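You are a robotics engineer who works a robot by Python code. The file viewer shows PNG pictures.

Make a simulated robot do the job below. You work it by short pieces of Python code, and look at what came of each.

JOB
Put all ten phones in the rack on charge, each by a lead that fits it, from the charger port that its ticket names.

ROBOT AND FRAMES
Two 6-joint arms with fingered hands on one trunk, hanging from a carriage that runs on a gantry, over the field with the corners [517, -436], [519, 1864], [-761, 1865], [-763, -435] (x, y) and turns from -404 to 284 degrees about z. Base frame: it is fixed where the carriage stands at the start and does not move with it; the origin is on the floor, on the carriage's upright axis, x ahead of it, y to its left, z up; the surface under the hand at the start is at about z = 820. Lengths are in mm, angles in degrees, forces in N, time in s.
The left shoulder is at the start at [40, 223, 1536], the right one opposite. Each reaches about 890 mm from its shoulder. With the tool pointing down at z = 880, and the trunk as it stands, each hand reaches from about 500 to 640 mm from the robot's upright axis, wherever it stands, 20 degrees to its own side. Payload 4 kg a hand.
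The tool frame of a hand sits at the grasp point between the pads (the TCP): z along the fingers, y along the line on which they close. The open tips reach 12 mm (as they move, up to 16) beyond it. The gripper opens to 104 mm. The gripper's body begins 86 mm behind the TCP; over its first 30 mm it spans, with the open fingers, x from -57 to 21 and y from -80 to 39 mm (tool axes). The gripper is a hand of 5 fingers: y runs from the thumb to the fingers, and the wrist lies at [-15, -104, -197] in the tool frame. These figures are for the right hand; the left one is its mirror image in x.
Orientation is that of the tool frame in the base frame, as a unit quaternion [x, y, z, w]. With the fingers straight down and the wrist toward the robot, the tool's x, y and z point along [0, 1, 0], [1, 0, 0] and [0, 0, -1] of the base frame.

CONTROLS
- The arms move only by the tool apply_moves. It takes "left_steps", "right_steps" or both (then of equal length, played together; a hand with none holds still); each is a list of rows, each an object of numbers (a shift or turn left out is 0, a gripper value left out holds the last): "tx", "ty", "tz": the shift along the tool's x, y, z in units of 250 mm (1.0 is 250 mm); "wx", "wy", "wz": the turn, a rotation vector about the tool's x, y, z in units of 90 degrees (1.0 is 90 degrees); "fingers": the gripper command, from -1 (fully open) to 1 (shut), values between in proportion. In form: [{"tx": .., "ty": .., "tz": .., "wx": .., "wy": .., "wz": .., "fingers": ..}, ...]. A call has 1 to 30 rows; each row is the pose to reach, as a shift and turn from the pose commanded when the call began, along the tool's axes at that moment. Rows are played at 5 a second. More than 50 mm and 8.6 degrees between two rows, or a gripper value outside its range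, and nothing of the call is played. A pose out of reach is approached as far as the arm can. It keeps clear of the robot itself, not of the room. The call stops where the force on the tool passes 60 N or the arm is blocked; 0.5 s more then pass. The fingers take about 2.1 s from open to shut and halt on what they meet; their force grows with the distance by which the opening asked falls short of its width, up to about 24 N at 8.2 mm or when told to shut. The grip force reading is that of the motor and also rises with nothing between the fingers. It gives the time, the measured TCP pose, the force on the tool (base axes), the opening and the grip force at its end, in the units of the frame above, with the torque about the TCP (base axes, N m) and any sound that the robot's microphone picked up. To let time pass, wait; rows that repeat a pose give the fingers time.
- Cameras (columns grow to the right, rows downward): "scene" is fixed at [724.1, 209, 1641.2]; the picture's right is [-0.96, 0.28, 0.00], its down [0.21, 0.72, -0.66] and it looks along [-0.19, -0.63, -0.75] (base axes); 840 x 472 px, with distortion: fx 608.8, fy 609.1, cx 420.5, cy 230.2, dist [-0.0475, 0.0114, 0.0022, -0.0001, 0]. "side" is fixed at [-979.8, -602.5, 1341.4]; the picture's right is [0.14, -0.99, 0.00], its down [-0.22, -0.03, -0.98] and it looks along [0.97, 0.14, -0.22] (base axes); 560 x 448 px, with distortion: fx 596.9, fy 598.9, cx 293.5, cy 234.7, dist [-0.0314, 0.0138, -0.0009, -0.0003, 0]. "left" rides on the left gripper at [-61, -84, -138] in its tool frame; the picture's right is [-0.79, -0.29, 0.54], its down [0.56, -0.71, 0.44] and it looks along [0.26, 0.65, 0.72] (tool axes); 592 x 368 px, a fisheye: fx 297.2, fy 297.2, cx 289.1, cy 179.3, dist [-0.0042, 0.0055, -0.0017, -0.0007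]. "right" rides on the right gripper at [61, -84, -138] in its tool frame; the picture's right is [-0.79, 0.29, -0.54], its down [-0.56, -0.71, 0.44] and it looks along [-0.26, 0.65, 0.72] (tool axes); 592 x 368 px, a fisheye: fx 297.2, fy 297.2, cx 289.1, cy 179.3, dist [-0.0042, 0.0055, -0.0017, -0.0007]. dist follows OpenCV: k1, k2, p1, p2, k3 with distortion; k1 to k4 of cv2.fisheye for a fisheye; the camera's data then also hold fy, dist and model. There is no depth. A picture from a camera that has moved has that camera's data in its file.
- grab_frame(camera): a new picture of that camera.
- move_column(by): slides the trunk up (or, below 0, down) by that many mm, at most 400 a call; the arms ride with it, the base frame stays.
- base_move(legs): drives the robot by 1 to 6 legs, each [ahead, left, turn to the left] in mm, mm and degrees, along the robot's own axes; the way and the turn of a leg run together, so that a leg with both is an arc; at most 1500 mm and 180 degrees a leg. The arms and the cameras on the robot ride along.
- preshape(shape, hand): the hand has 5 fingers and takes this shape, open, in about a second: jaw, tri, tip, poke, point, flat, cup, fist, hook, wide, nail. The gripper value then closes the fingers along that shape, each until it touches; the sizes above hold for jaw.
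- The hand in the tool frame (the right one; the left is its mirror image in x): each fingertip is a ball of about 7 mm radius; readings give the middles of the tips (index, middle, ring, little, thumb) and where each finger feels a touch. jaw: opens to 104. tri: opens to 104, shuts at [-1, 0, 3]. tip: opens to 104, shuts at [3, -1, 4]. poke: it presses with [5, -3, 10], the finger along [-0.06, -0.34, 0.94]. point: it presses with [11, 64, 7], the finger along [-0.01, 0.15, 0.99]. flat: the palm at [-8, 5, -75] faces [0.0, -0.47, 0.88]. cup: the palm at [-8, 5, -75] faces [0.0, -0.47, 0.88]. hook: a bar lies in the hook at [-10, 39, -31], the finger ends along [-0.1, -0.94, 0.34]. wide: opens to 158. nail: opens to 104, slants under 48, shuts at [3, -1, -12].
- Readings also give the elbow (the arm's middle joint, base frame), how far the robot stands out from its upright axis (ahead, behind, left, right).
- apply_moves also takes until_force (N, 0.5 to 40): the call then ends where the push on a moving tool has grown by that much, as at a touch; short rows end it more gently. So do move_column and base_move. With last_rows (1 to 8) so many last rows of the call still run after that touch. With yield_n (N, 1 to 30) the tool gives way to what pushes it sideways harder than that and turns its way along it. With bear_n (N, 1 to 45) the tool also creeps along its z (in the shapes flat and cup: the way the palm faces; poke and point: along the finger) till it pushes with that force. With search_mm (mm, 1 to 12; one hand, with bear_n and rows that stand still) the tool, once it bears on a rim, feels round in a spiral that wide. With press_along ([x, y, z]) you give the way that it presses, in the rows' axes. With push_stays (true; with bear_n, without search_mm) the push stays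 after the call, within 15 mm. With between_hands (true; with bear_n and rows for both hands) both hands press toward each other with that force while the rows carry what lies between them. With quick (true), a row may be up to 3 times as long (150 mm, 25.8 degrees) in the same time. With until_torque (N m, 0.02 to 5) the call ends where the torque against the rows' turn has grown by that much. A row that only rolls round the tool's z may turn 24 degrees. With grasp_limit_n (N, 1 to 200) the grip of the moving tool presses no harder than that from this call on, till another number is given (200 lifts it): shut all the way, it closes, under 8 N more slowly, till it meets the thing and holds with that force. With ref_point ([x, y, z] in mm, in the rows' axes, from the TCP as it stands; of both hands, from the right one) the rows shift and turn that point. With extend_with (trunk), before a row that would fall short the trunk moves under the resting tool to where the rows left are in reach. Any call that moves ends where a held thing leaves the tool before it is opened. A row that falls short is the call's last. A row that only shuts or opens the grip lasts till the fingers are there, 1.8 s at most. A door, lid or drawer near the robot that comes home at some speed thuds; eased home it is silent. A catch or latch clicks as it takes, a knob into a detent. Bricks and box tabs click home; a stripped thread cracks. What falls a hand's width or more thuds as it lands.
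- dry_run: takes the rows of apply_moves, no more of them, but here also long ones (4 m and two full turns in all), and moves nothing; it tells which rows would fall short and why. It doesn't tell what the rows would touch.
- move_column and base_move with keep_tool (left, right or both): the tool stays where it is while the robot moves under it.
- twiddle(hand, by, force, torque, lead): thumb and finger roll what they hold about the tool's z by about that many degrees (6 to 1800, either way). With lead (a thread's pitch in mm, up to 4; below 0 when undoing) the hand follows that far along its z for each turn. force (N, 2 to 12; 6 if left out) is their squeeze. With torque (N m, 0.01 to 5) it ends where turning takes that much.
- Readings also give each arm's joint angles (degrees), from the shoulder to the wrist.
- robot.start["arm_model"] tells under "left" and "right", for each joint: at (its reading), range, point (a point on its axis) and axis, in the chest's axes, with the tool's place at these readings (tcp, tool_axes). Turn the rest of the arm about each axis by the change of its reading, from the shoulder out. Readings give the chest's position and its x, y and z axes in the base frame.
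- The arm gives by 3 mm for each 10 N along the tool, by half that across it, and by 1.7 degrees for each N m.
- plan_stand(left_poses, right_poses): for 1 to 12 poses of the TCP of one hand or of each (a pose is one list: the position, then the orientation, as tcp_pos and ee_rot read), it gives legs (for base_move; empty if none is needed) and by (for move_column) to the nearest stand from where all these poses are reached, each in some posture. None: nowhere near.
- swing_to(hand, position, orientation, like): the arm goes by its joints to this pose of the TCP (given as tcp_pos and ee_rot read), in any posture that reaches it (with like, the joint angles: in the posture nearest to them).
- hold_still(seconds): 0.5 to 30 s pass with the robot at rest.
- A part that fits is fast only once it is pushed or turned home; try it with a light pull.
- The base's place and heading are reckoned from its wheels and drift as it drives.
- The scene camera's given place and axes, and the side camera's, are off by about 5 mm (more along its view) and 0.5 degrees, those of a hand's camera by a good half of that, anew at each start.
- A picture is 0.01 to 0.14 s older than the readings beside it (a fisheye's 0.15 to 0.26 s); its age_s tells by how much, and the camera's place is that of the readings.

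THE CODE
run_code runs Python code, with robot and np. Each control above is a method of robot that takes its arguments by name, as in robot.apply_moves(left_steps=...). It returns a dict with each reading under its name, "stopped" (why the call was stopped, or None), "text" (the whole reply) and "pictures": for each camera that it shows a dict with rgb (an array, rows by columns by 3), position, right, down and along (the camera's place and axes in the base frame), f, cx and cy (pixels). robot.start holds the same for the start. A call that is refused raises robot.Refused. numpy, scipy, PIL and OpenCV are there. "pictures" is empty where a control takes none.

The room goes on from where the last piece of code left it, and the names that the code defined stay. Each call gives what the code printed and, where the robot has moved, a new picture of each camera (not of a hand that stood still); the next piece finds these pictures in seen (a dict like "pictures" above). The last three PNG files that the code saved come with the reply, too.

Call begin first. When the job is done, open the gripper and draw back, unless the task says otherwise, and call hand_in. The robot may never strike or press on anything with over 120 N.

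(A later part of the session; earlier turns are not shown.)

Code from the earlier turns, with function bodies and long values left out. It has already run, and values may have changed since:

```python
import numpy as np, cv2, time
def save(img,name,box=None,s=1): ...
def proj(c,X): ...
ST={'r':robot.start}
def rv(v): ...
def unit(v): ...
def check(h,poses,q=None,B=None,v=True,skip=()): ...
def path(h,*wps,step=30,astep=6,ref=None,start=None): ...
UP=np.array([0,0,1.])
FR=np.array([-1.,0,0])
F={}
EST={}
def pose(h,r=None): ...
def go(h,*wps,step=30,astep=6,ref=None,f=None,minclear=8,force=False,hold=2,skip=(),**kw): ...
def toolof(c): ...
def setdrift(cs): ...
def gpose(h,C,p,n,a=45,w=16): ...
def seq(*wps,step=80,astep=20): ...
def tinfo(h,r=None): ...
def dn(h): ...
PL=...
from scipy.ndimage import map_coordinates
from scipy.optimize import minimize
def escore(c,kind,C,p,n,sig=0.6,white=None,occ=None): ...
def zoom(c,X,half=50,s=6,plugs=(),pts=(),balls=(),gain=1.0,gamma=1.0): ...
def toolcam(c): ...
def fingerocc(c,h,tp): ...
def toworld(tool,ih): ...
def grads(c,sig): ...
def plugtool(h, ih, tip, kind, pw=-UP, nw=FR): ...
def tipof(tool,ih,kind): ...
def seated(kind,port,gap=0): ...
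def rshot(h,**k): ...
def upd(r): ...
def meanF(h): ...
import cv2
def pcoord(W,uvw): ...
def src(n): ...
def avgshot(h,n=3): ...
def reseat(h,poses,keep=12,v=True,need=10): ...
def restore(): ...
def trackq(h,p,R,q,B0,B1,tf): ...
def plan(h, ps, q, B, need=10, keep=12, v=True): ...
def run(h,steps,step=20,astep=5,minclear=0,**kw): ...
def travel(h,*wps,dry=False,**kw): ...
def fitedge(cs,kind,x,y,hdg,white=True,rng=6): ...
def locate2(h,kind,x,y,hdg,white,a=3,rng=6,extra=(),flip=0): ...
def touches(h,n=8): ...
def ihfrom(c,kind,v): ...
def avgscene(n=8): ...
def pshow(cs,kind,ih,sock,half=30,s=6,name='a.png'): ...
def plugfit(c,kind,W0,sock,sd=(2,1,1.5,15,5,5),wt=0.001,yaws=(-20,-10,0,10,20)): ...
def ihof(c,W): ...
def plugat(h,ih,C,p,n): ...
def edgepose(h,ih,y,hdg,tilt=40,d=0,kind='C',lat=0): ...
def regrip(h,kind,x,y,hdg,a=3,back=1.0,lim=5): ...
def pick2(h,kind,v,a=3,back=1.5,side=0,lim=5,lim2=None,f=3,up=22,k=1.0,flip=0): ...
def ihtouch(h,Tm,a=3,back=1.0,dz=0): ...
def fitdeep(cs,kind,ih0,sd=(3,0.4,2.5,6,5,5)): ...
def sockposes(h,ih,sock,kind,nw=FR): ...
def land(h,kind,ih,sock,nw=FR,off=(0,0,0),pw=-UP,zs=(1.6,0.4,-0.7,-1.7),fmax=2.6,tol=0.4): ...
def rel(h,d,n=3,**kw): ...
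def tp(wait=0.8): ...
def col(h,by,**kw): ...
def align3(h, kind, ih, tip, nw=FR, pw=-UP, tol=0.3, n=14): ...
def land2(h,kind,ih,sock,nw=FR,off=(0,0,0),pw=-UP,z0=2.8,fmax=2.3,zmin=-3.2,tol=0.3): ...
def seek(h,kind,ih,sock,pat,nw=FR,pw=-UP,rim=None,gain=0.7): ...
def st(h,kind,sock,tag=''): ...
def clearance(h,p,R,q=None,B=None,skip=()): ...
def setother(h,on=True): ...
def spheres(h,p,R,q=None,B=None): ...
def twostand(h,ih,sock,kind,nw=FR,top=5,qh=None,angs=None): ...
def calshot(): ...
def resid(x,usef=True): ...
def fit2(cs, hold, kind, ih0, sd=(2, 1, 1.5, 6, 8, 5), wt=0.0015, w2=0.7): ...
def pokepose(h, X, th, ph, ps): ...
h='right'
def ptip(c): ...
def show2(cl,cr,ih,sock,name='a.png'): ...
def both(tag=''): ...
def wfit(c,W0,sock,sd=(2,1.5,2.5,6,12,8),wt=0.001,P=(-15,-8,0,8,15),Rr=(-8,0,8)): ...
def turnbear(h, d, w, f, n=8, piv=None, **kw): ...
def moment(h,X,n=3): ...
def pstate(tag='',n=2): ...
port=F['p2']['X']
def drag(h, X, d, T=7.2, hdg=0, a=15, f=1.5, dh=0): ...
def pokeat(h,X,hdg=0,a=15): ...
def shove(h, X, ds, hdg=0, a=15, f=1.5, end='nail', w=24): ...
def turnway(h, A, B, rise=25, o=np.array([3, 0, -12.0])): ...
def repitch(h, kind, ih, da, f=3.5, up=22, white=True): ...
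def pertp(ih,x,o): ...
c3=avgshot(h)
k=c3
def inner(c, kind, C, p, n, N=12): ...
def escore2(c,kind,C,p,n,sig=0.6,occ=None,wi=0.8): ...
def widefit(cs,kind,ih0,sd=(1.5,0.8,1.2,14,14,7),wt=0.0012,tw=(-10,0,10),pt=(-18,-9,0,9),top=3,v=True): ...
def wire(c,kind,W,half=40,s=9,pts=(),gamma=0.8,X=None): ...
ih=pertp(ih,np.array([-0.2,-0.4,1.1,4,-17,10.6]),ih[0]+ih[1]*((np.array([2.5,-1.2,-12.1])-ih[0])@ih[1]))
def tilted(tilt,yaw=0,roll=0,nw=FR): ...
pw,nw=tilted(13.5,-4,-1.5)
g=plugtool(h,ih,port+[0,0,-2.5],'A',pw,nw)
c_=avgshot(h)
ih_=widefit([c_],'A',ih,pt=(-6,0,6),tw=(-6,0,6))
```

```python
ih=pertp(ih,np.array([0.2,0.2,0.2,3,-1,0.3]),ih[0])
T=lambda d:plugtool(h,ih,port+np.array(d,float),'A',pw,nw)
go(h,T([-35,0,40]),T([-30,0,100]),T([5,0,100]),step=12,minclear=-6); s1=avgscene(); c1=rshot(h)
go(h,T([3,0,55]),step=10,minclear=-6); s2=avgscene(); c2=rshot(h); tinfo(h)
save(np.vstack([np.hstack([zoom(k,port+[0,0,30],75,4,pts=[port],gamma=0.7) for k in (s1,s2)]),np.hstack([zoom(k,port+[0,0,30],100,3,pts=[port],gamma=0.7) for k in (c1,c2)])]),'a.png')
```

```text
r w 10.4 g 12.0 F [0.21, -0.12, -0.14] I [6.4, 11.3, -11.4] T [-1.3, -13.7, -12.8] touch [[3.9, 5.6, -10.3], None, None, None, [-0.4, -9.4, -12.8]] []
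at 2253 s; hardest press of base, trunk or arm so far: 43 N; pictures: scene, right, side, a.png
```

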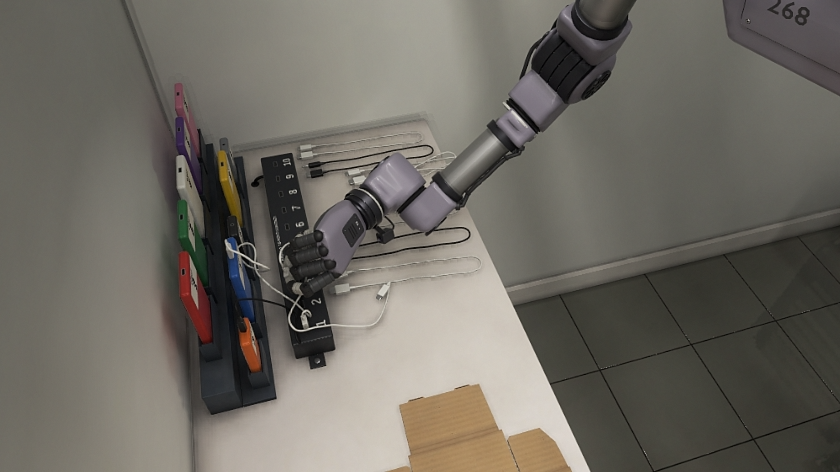

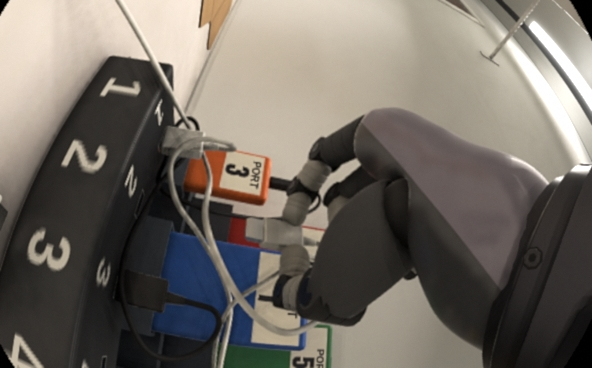

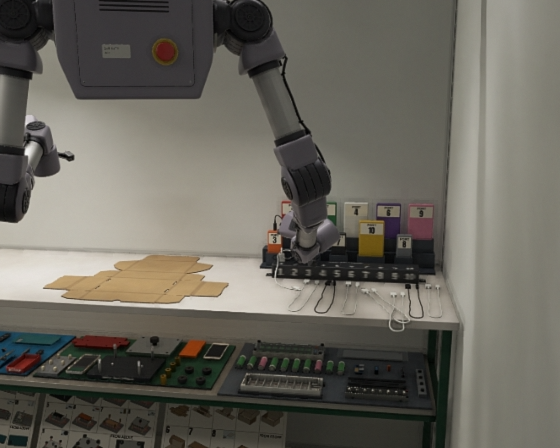

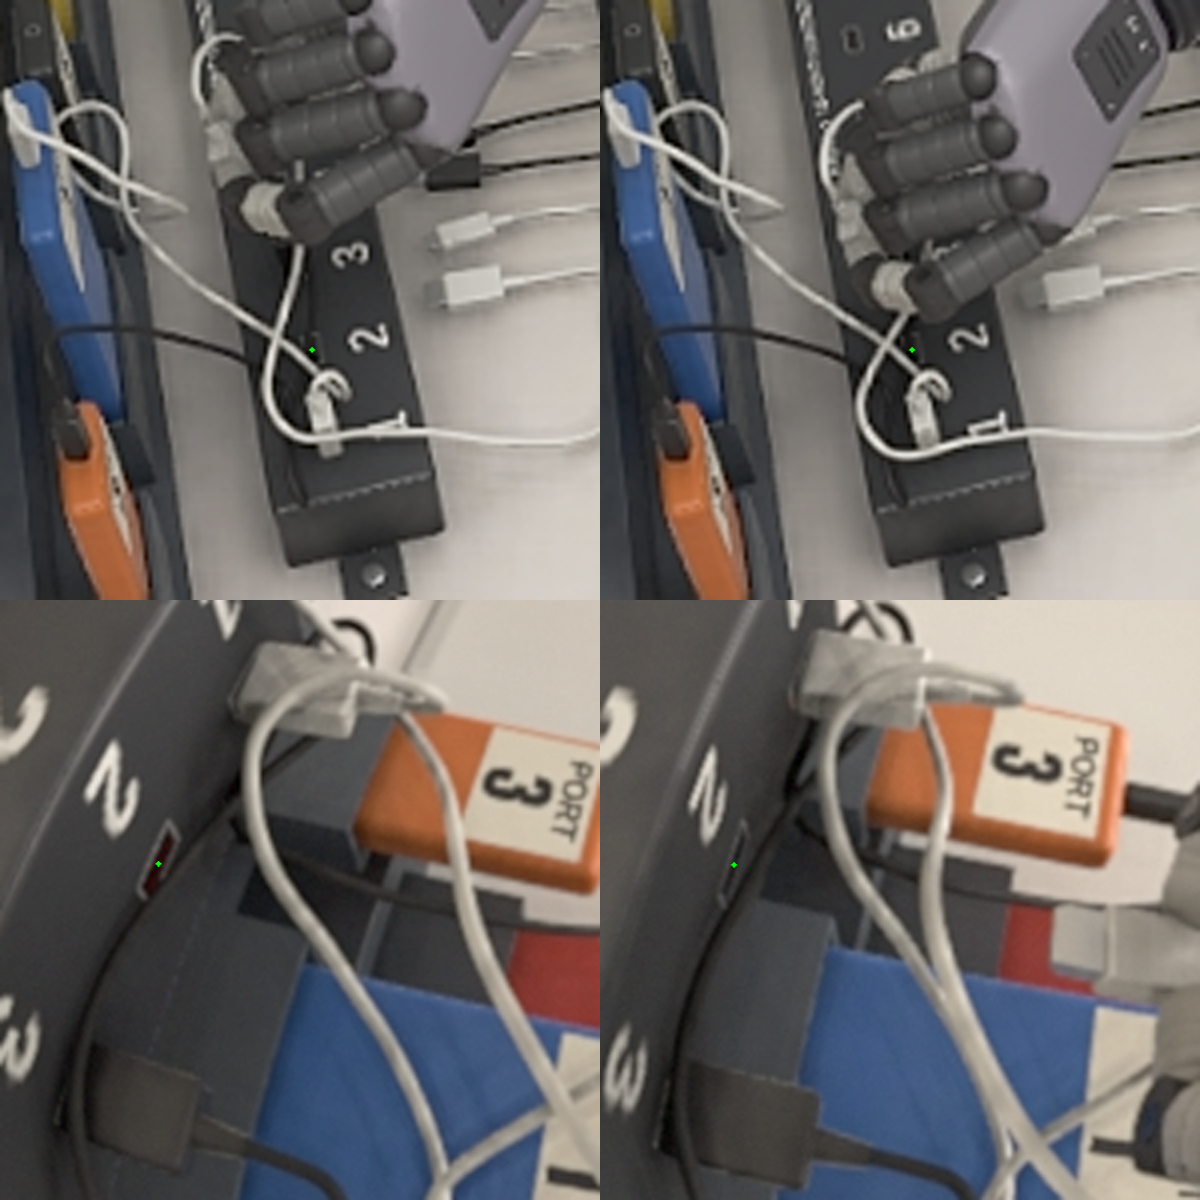

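```python
go(h,T([-24,0,52]),T([-24,0,6]),step=8,minclear=-6); c1=rshot(h); s1=avgscene(); tinfo(h); print(c1['n'],tipof(toolof(c1),ih,'A')-port)
go(h,T([-24,0,1.8]),step=3,minclear=-6); c_=rshot(h); print(c_['n'],tipof(toolof(c_),ih,'A')-port,meanF(h))
for dx in (-14,-7,-2):
    r=go(h,T([dx,0,1.8]),step=3,minclear=-6,until_force=3.5); c2=rshot(h); print(dx,c2['n'],tipof(toolof(c2),ih,'A')-port,meanF(h),ST['r'][h+'_moment'],ST['r'].get(h+'_touch'))
    if r['stopped']: break
c2=avgshot(h); s2=avgscene()
save(np.vstack([np.hstack([zoom(k,port+[0,0,20],50,6,pts=[port],gamma=0.7) for k in (s1,s2)]),np.hstack([wire(k,'A',toworld(toolof(k),ih),60,5,[port],0.65) for k in (c1,c2)])]),'a.png')
```

```text
r w 10.4 g 12.5 F [0.17, -0.36, 0.16] I [6.4, 11.3, -11.4] T [-1.3, -13.7, -12.8] touch [[3.9, 5.5, -10.7], None, None, None, [0.6, -8.6, -12.0]] [] 
6 [-22.91  -0.38   5.72]
5 [-24.19   1.03   2.17] [ 0.26 -0.1   0.05]
-14 6 [-14.37  -0.49   1.23] [-0.21 -0.05 -0.21] [-0.01, -0.01, 0.0] [[4.6, 6.1, -12.1], None, None, None, [-0.4, -9.0, -13.4]]
-7 5 [-6.79 -0.61  0.74] [-0.27 -0.1  -0.22] [-0.03, -0.02, 0.01] [[5.2, 5.8, -11.9], None, None, None, [0.6, -8.3, -12.3]]
-2 6 [-3.84  0.19  2.22] [-2.56  0.57 -0.02] [-0.05, 0.01, -0.02] [[5.4, 6.1, -12.4], None, None, None, [-0.3, -9.7, -12.4]]
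at 2265 s; hardest press of base, trunk or arm so far: 43 N; pictures: scene, right, side, a.png
```

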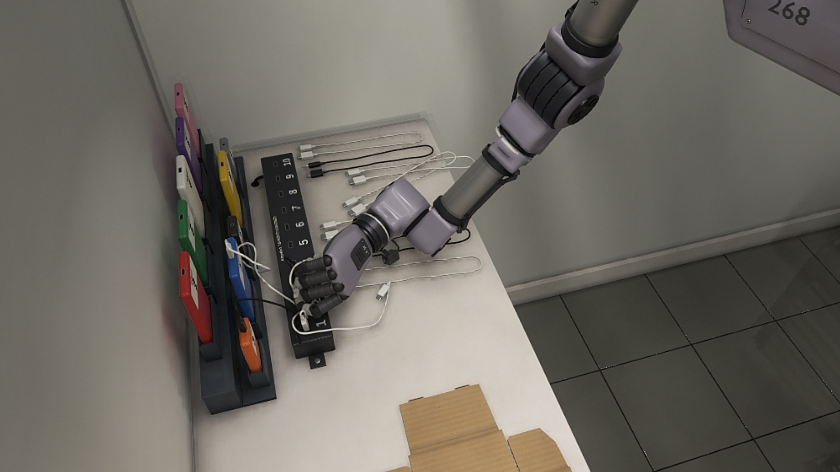

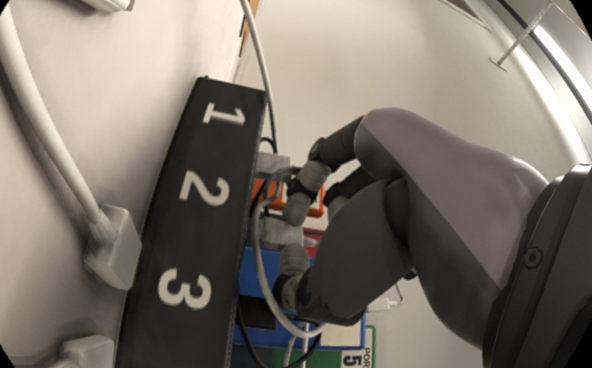

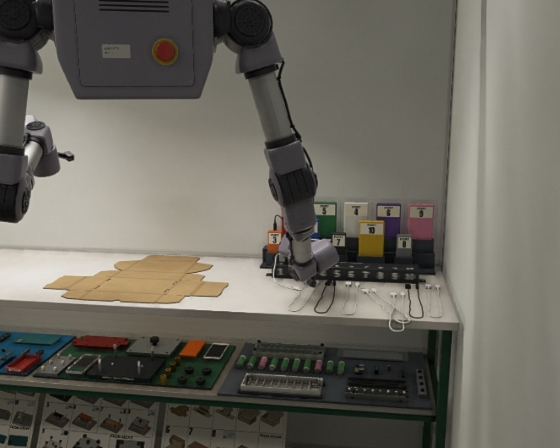

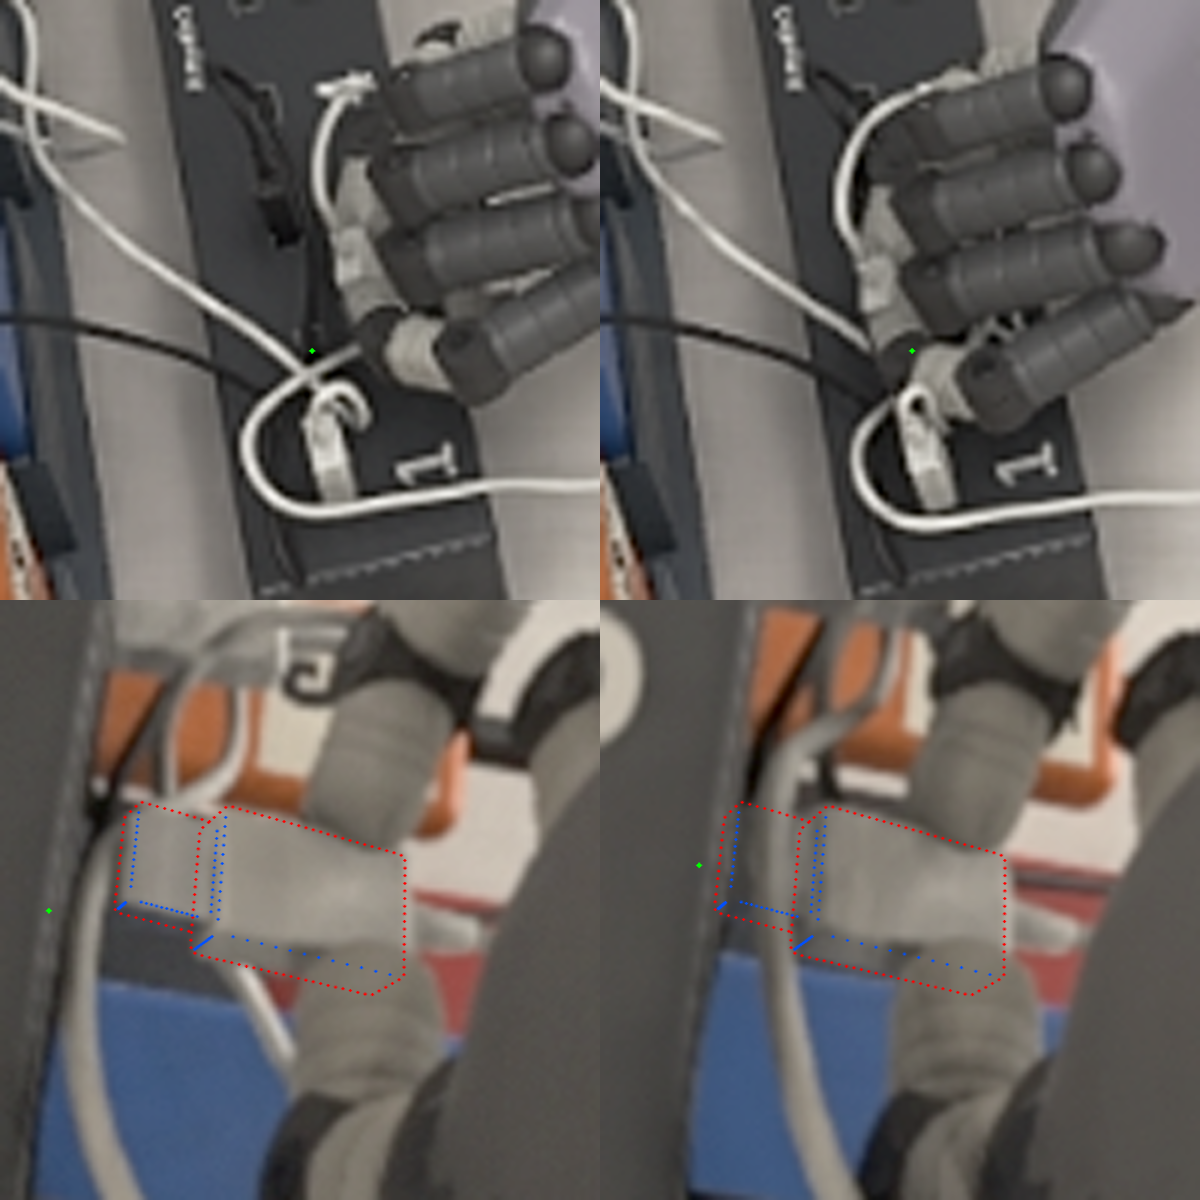

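```python
pw,nw=tilted(10.3,-5,-2.5); g=T([0,0,-2.5]); print(np.round(spheres(h,*g)[0][4]))
go(h,T([-2,0,2]),step=2,astep=2,minclear=-9); c_=rshot(h); e=tipof(toolof(c_),ih,'A')-port; print(e,meanF(h),c_['n'])
for i in range(4):
    d=np.array([0.4,0,1.6])-e
    if np.linalg.norm(d[:2])<0.5 or meanF(h)[0]<-6: break
    rel(h,np.clip(d,-2,2)); c_=rshot(h); e=tipof(toolof(c_),ih,'A')-port; print(e,meanF(h),ST['r'][h+'_moment'],c_['n'])
F0=meanF(h)
for i in range(6):
    col(h,-1.2); c_=rshot(h,wait=0.7); e=tipof(toolof(c_),ih,'A')-port; Fm=meanF(h); print(np.round(e,1),np.round(Fm,1),ST['r'][h+'_moment'],c_['n'])
    if Fm[2]-F0[2]>3.2: break
c2=avgshot(h); s2=avgscene()
save(np.hstack([zoom(s2,port+[0,0,20],50,6,pts=[port],gamma=0.7),wire(c2,'A',toworld(toolof(c2),ih),50,6,[port],0.65)]),'a.png')
```

```text
[ 588. -426.  835.]
[-1.39  0.19  3.06] [-1.64  0.09  0.27] 5
[0.39 0.67 1.53] [-3.93 -0.2   4.83] [-0.08, 0.05, -0.05] 6
[ 0.75 -0.25  1.69] [-2.89  1.67  3.87] [-0.1, 0.08, -0.07] 6
[ 0.8 -0.4  1.2] [-4.   1.9  5.5] [-0.1, 0.13, -0.08] 5
[ 1.  -0.5  0.6] [-4.4  1.7  8.2] [-0.08, 0.15, -0.11] 5
at 2274 s; hardest press of base, trunk or arm so far: 43 N; pictures: scene, right, side, a.png
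```

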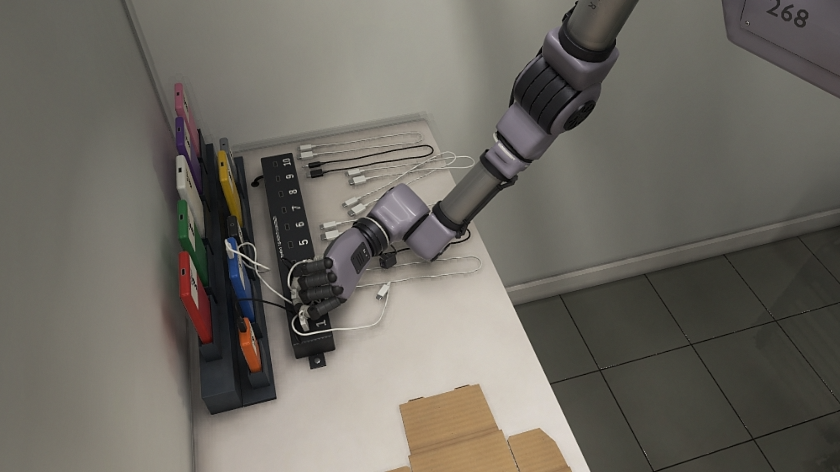

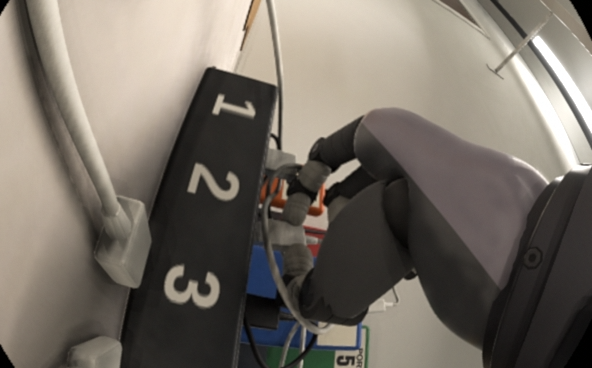

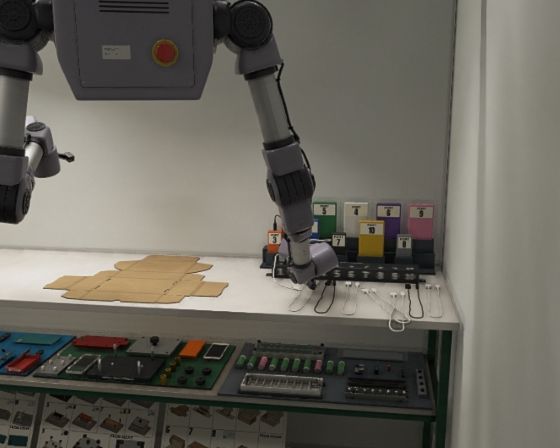

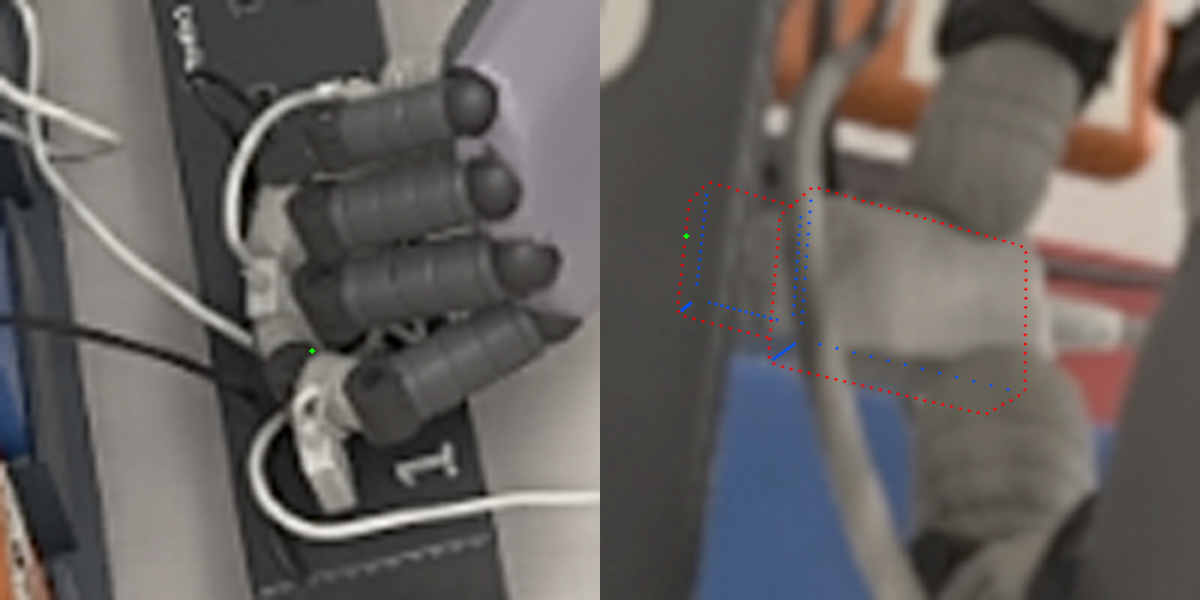

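```python
col(h,3.5); c_=rshot(h); go(h,T([-10,0,4]),T([-22,0,10]),step=3,minclear=-9); tinfo(h)
pw,nw=tilted(12.5,0,0); go(h,T([-22,0,50]),T([-15,0,120]),step=12,minclear=-9); s1=avgscene()
port=F['p4']['X']
o=check(h,path(h,T([-30,0,120]),T([-25,0,10]),T([0,0,-8])))
go(h,T([-30,10,120]),step=15); c1=avgshot(h); tinfo(h)
ih_=widefit([c1],'A',ih,pt=(-6,0,6),tw=(-6,0,6)); print(ih_)
save(np.hstack([zoom(c1,port+[0,0,10],80,4,pts=[port],gamma=0.6),wire(c1,'A',toworld(toolof(c1),ih_),40,8)]),'a.png')
```

```text
r w 9.3 g 12.1 F [0.53, -0.03, -0.32] I [6.9, 9.5, -12.1] T [-1.3, -14.4, -13.0] touch [[4.7, 6.3, -11.4], None, None, None, [-0.4, -8.2, -12.6]] [] 
{'n': 9, 'bad': (7, 2), 'margin': 2, 'jump': 21, 'clear': (-13.8, 'table', 4, 8), 'q': array([ 10.,  22.,   0.,   4., -20.,  82., -40.])}
r w 9.3 g 11.8 F [0.11, 0.13, 0.12] I [6.9, 9.5, -12.1] T [-1.3, -14.4, -13.0] touch [[3.9, 7.0, -12.1], None, None, None, [-0.4, -9.9, -13.0]] [] 
 wide [(0.255, [0.2, -0.6, 1.2, 4.5, 6.4, 1.4]), (0.253, [0.4, 0.1, 0.7, -14.8, -0.2, 2.7]), (0.249, [0.3, -0.7, 0.3, -0.7, 2.6, 2.2])]
(array([ 8.27, -4.89, -9.85]), array([ 0.94, -0.31,  0.16]), array([ 0.19,  0.06, -0.98]))
at 2283 s; hardest press of base, trunk or arm so far: 43 N; pictures: scene, right, left, side, a.png
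```

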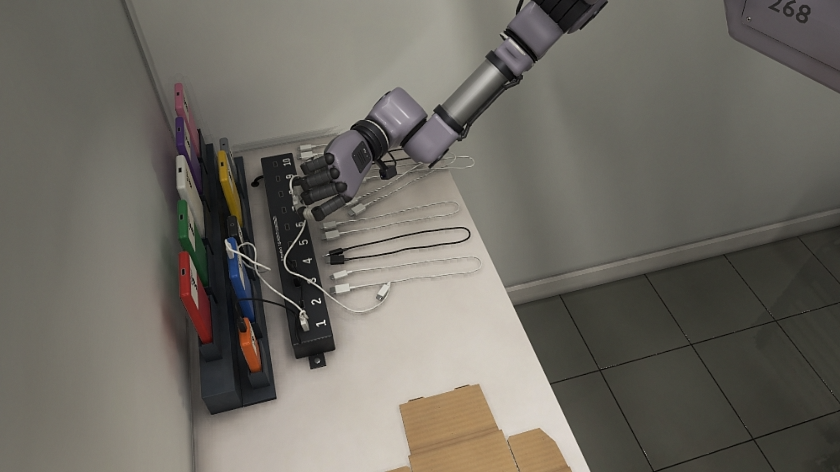

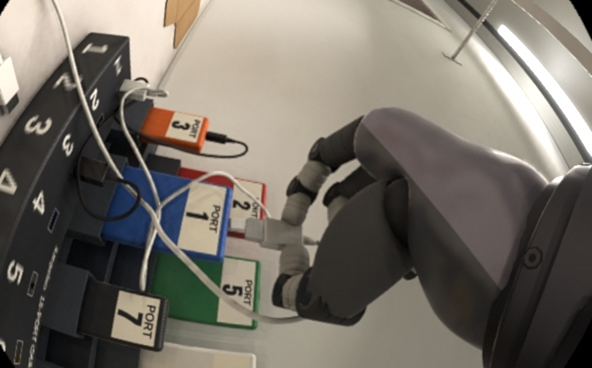

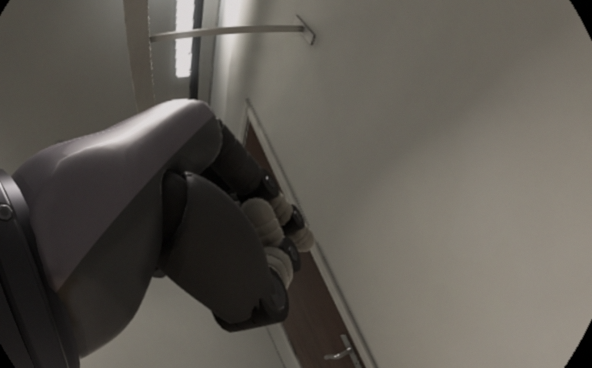

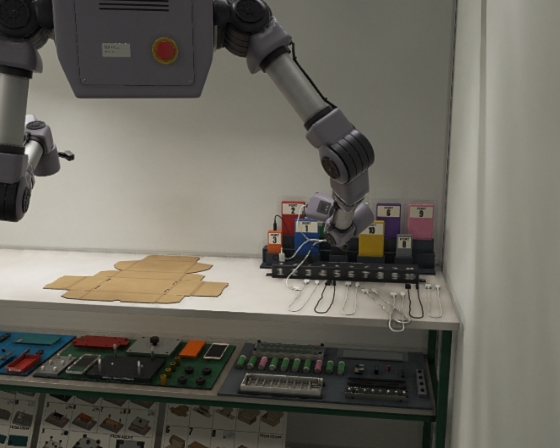

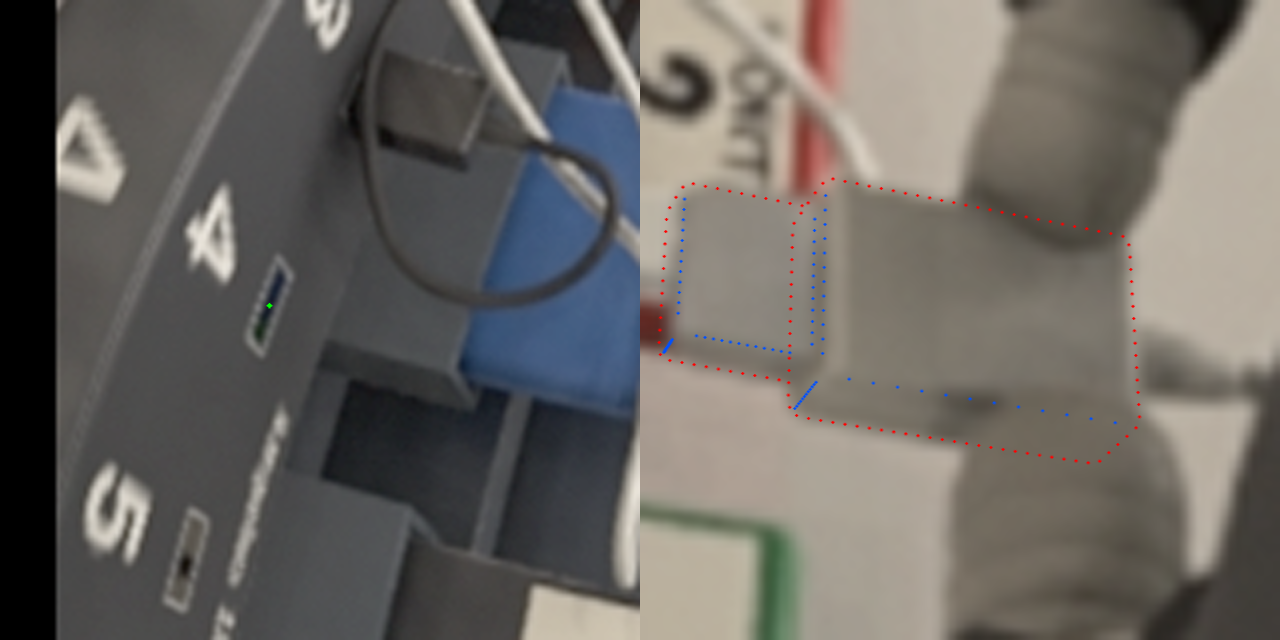

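```python
ih=pertp(ih,np.array([0.3,-0.6,0.7,2,4,1.8]),ih[0]+ih[1]*((np.array([2.8,-2.4,-12.5])-ih[0])@ih[1])); print(ih,np.degrees(np.arcsin(ih[1][2])))
pw,nw=tilted(10,0,0); print(np.round(spheres(h,*T([0,0,-2.5]))[0][4]))
ps=seq(T([-25,0,60]),T([0,0,0]),plugtool(h,ih,port+[-7,0,-8],'A',*tilted(22)),gpose(h,port+[-60,0,85],-UP,FR,55,15.4),gpose(h,port+[0,0,32],-UP,FR,55,15.4))
reseat(h,ps,keep=15,need=15); c_=rshot(h,wide=True); print(c_['n']); 
if c_['n']>=5: setdrift([c_])
go(h,T([-22,0,60]),T([-20,0,12]),step=10,minclear=-8); c1=avgshot(h); s1=avgscene(); tinfo(h); print(c1['n'],tipof(toolof(c1),ih,'A')-port)
save(np.hstack([zoom(s1,port+[0,0,20],50,6,pts=[port],gamma=0.7),wire(c1,'A',toworld(toolof(c1),ih),50,6,[port],0.65)]),'a.png')
```

```text
(array([ 8.35, -4.94, -9.57]), array([ 0.94, -0.32,  0.12]), array([ 0.13,  0.03, -0.99])) 6.694197077812214
[ 593. -524.  839.]
reseat 28 [ 200. -120. 1440.   20.] way 29 [-37  41  92  13  36 -45] [-15  41  62 -54  40  33]
34
drift yaw -0.09 at work [ 0.06 -0.7  -0.  ]
r w 9.3 g 12.0 F [0.15, 0.02, 0.3] I [6.9, 9.5, -12.1] T [-1.3, -14.4, -13.0] touch [[4.8, 5.5, -11.1], None, None, None, [0.4, -9.6, -13.4]] [] 
10 [-21.19  -0.14  13.77]
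at 2290 s; hardest press of base, trunk or arm so far: 43 N; pictures: scene, right, left, side, a.png
```

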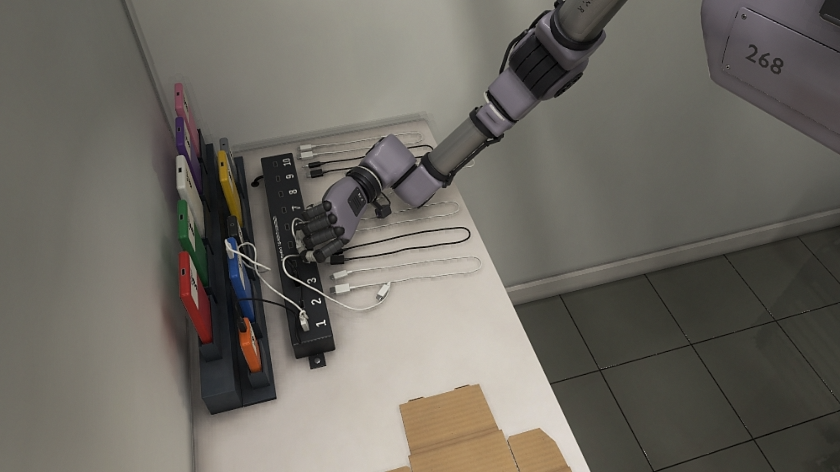

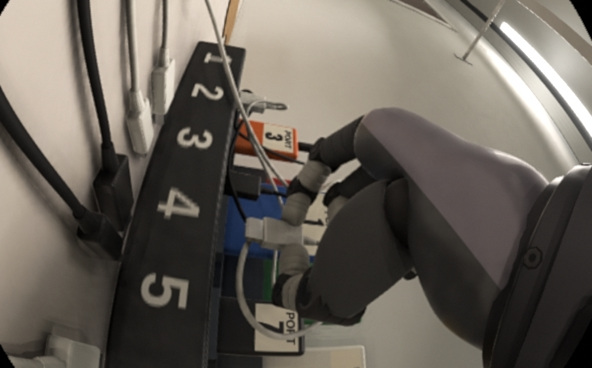

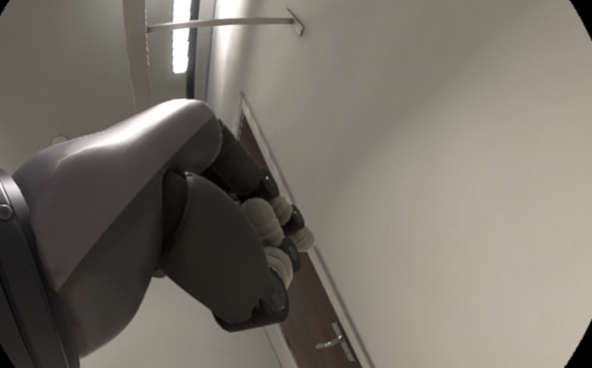

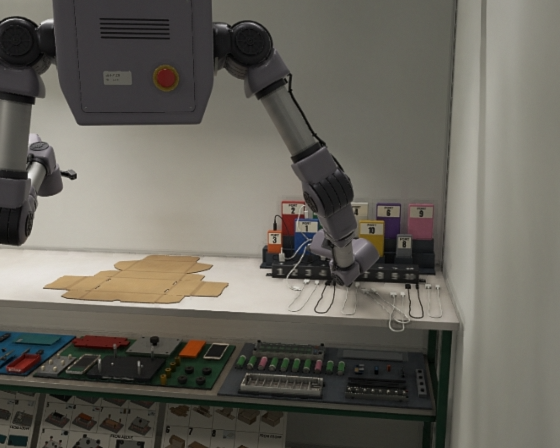

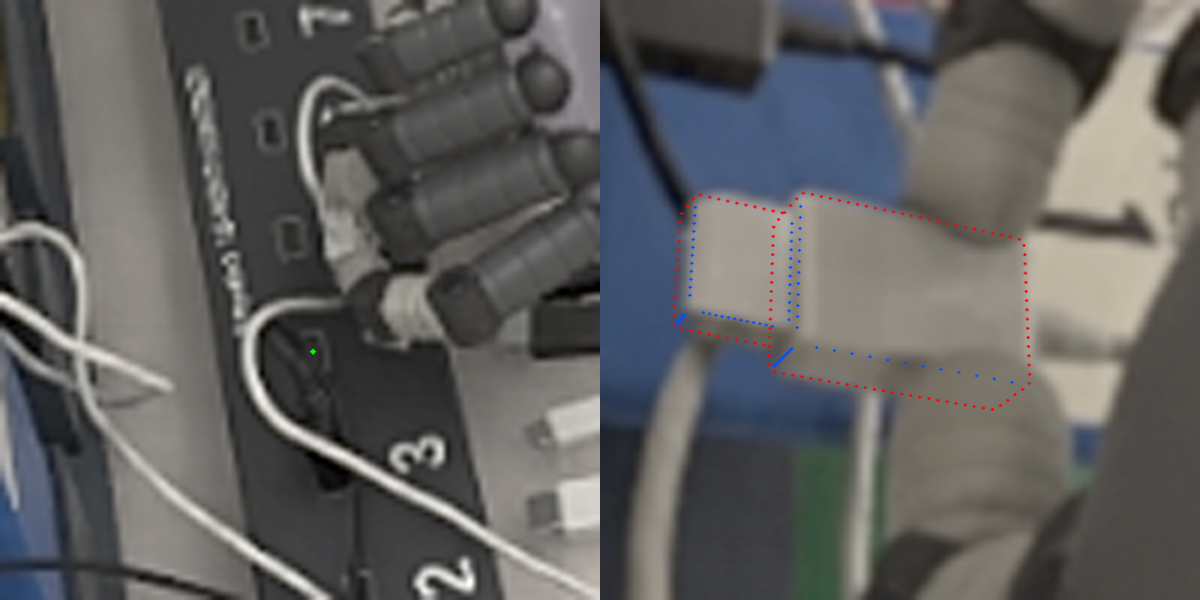

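```python
pw,nw=tilted(12,0,0)
go(h,T([-18,0,3]),step=4,minclear=-9); r=go(h,T([0,0,3]),step=3,minclear=-9,until_force=3); c_=avgshot(h); print(meanF(h),ST['r'][h+'_moment'],tipof(toolof(c_),ih,'A')-port,c_['n'])
c_,e,d,tot=land2(h,'A',ih,port,nw,off=(0.3,0,0),pw=pw,zmin=-4,tol=0.4)
c2=avgshot(h); s2=avgscene(); tinfo(h); print(ST['r'][h+'_moment'])
save(np.hstack([zoom(s2,port+[0,0,20],50,6,pts=[port],gamma=0.7),wire(c2,'A',toworld(toolof(c2),ih),50,6,[port],0.65)]),'a.png')
```

```text
[-0.25 -0.27 -0.03] [-0.01, -0.03, 0.0] [0.66 0.81 2.33] 8
 land [0.3 0. ] 3 [([-0.0, -0.6, 0.3], [-0.3, 0.2, 0.1]), ([-0.0, -0.6, -0.7], [-0.4, -0.2, 0.5]), ([-0.3, -0.7, -1.6], [-0.5, 0.1, 0.9]), ([-0.2, -0.7, -2.1], [-0.3, -0.1, 2.2]), ([0.0, -0.8, -2.4], [-0.0, 0.2, 3.2])] d -1.9
r w 9.3 g 11.9 F [-0.31, 0.08, 3.47] I [7.4, 11.5, -12.5] T [-1.3, -14.4, -13.0] touch [[5.1, 6.5, -11.3], None, None, None, [0.5, -9.5, -11.4]] [] 
[0.03, 0.09, 0.03]
at 2306 s; hardest press of base, trunk or arm so far: 43 N; pictures: scene, right, left, side, a.png
```

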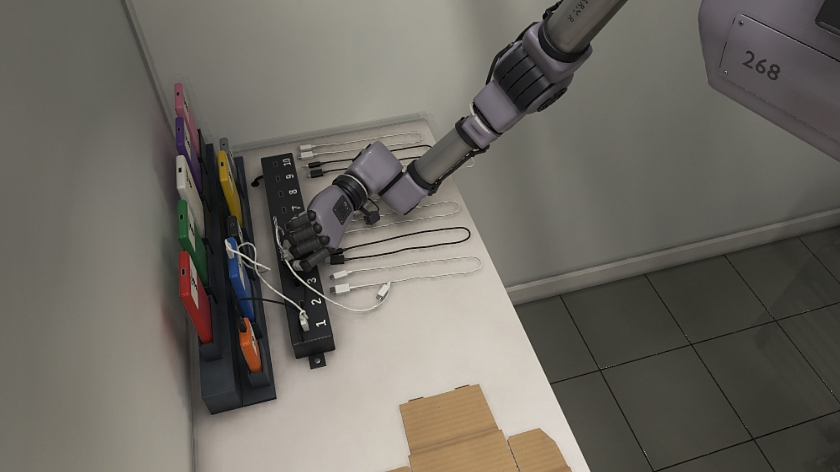

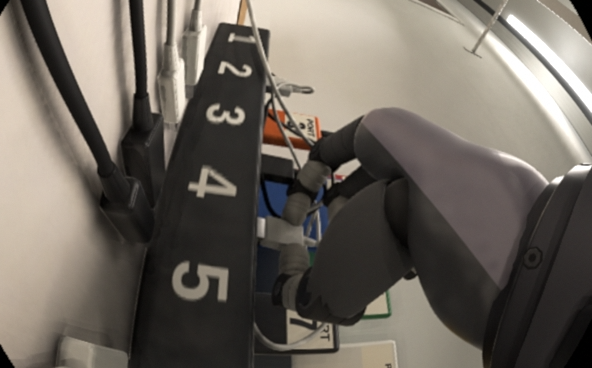

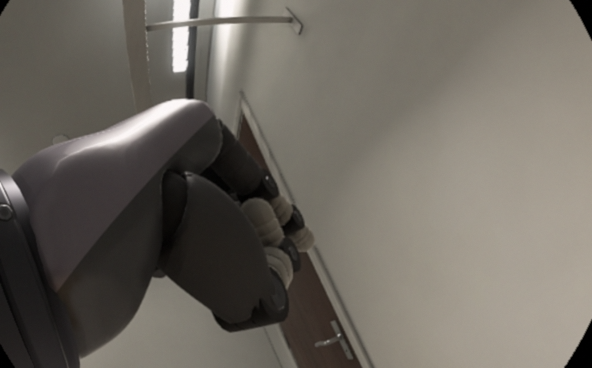

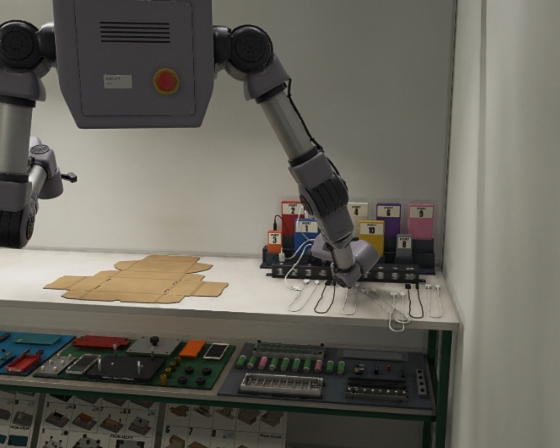

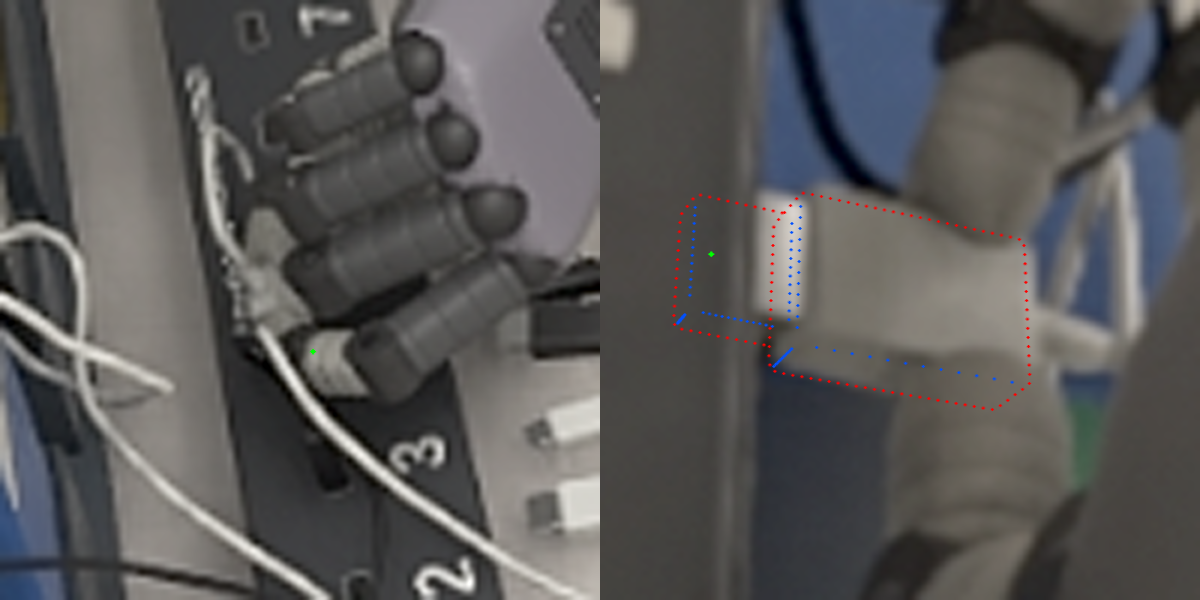

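```python
sock=port
turnbear(h,(-3,0.3),(0,1,0),4); c1,m,Fm=pstate('a',1)
turnbear(h,(-3,0),(0,2,0),5); c2,m,Fm=pstate('b',1)
turnbear(h,(0,0),(0,0,0),7); c3,m,Fm=pstate('c',1)
save(np.hstack([wire(k,'A',seated('A',port,6)[1:],45,6,[port],0.65) for k in (c1,c2,c3)]),'a.png'); print(np.round(spheres(h,*pose(h))[0][4]))
```

```text
a pinch [ 0.2  2.  24.6] kin [ 3.3  0.5 27.1] F [ 0.4 -0.4  2.8] M [ 14. -26.  12.] w 9.3 g 12.4 T [-0.9, -12.6, -13.4] 7
b pinch [-0.9  2.1 24.2] kin [ 2.2  1.3 24.8] F [ 1.3 -0.4  4.4] M [ -0.  -7. -19.] w 9.2 g 11.8 T [-1.8, -13.2, -13.1] 7
c pinch [-1.8  2.  24.1] kin [ 0.3  0.9 25.2] F [ 1.3 -0.9  7. ] M [ 93. -37.  36.] w 9.2 g 12.5 T [-2.5, -12.9, -14.4] 7
[ 586. -524.  851.]
at 2313 s; hardest press of base, trunk or arm so far: 43 N; pictures: scene, right, side, a.png
```

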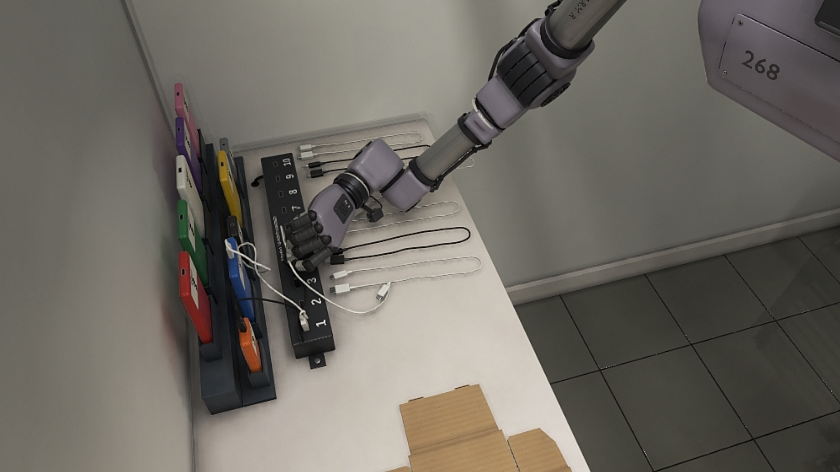

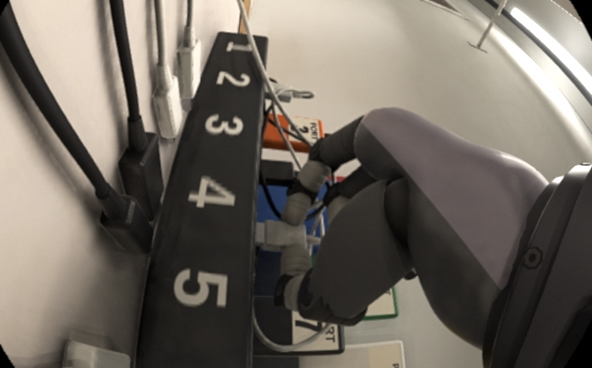

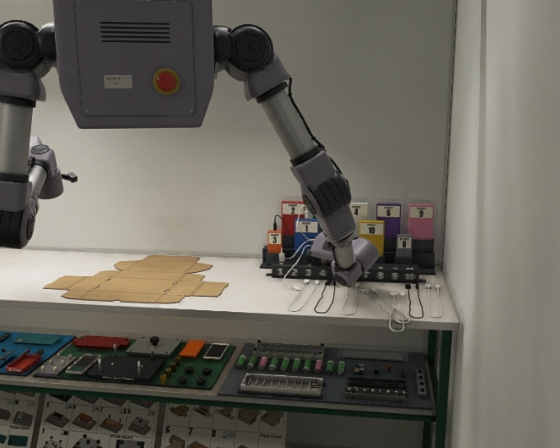

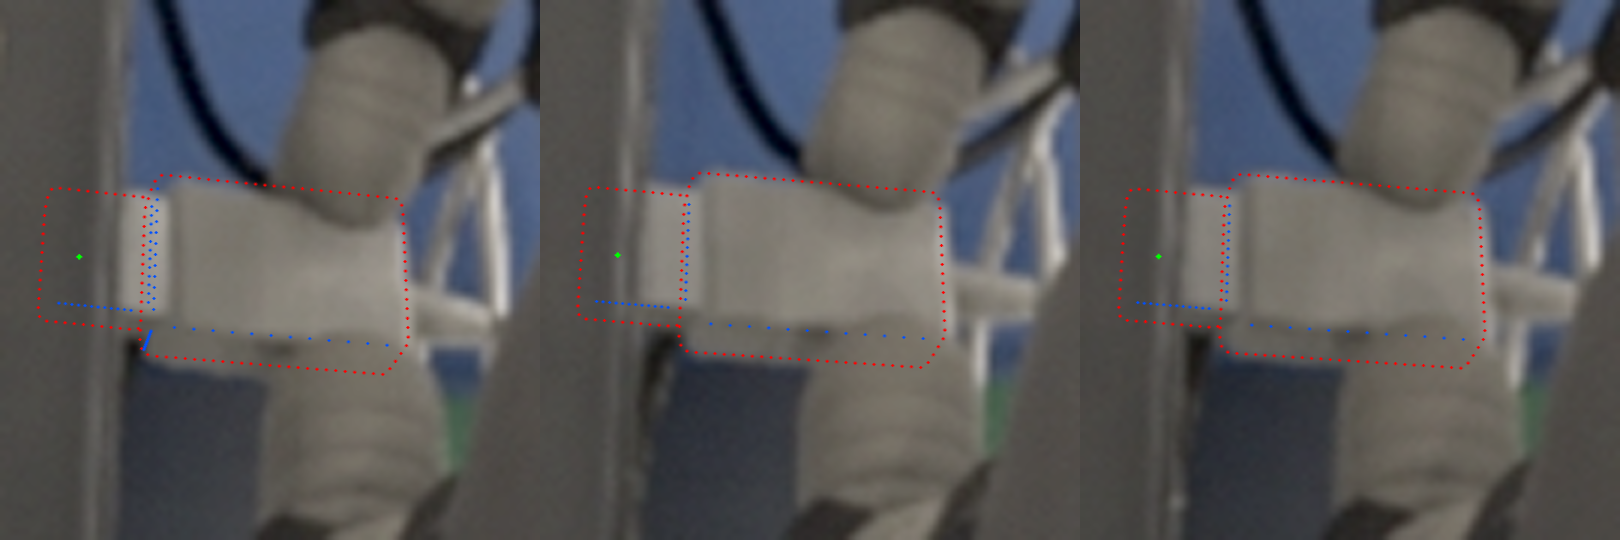

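```python
turnbear(h,(0,0),(0,0,0),3.5,n=6)
for lim in (15,18):
    upd(robot.apply_moves(right_steps=[{'fingers':1.0}]*6,grasp_limit_n=lim,bear_n=3.5,press_along=dn(h))); EST[h]=None
c1,m,Fm=pstate('sq',1)
turnbear(h,(-0.5,0),(2,9,0),4,n=10); c2,m,Fm=pstate('p1',1)
turnbear(h,(-0.5,0),(2,9,0),4,n=10); c3,m,Fm=pstate('p2',1)
turnbear(h,(0,0),(0,0,0),8); c4,m,Fm=pstate('8',1)
save(np.hstack([wire(k,'A',seated('A',port,6)[1:],45,5,[port],0.65) for k in (c1,c2,c3,c4)]),'a.png')
```

```text
sq pinch [-1.   1.4 23.6] kin [ 1.1  0.5 24.6] F [ 0.5 -0.2  3.6] M [33. -7.  6.] w 8.4 g 17.8 T [-1.8, -13.0, -13.0] 7
p1 pinch [-1.2  1.4 24.2] kin [ 0.8  0.  23.9] F [2.9 0.6 2.8] M [  4. -58.  11.] w 8.0 g 17.7 T [-2.6, -13.0, -13.6] 8
p2 pinch [-0.4  1.1 25.1] kin [ 1.4 -0.1 26. ] F [3.9 0.4 1.8] M [  7. -48.  26.] w 7.1 g 17.9 T [-4.6, -12.4, -14.0] 8
8 pinch [-0.  1. 24.] kin [ 2.3  0.5 24. ] F [ 3.7 -0.1  7.3] M [ 12. -22.  -2.] w 7.6 g 17.9 T [-4.6, -12.4, -14.0] 8
at 2326 s; hardest press of base, trunk or arm so far: 43 N; pictures: scene, right, side, a.png
```

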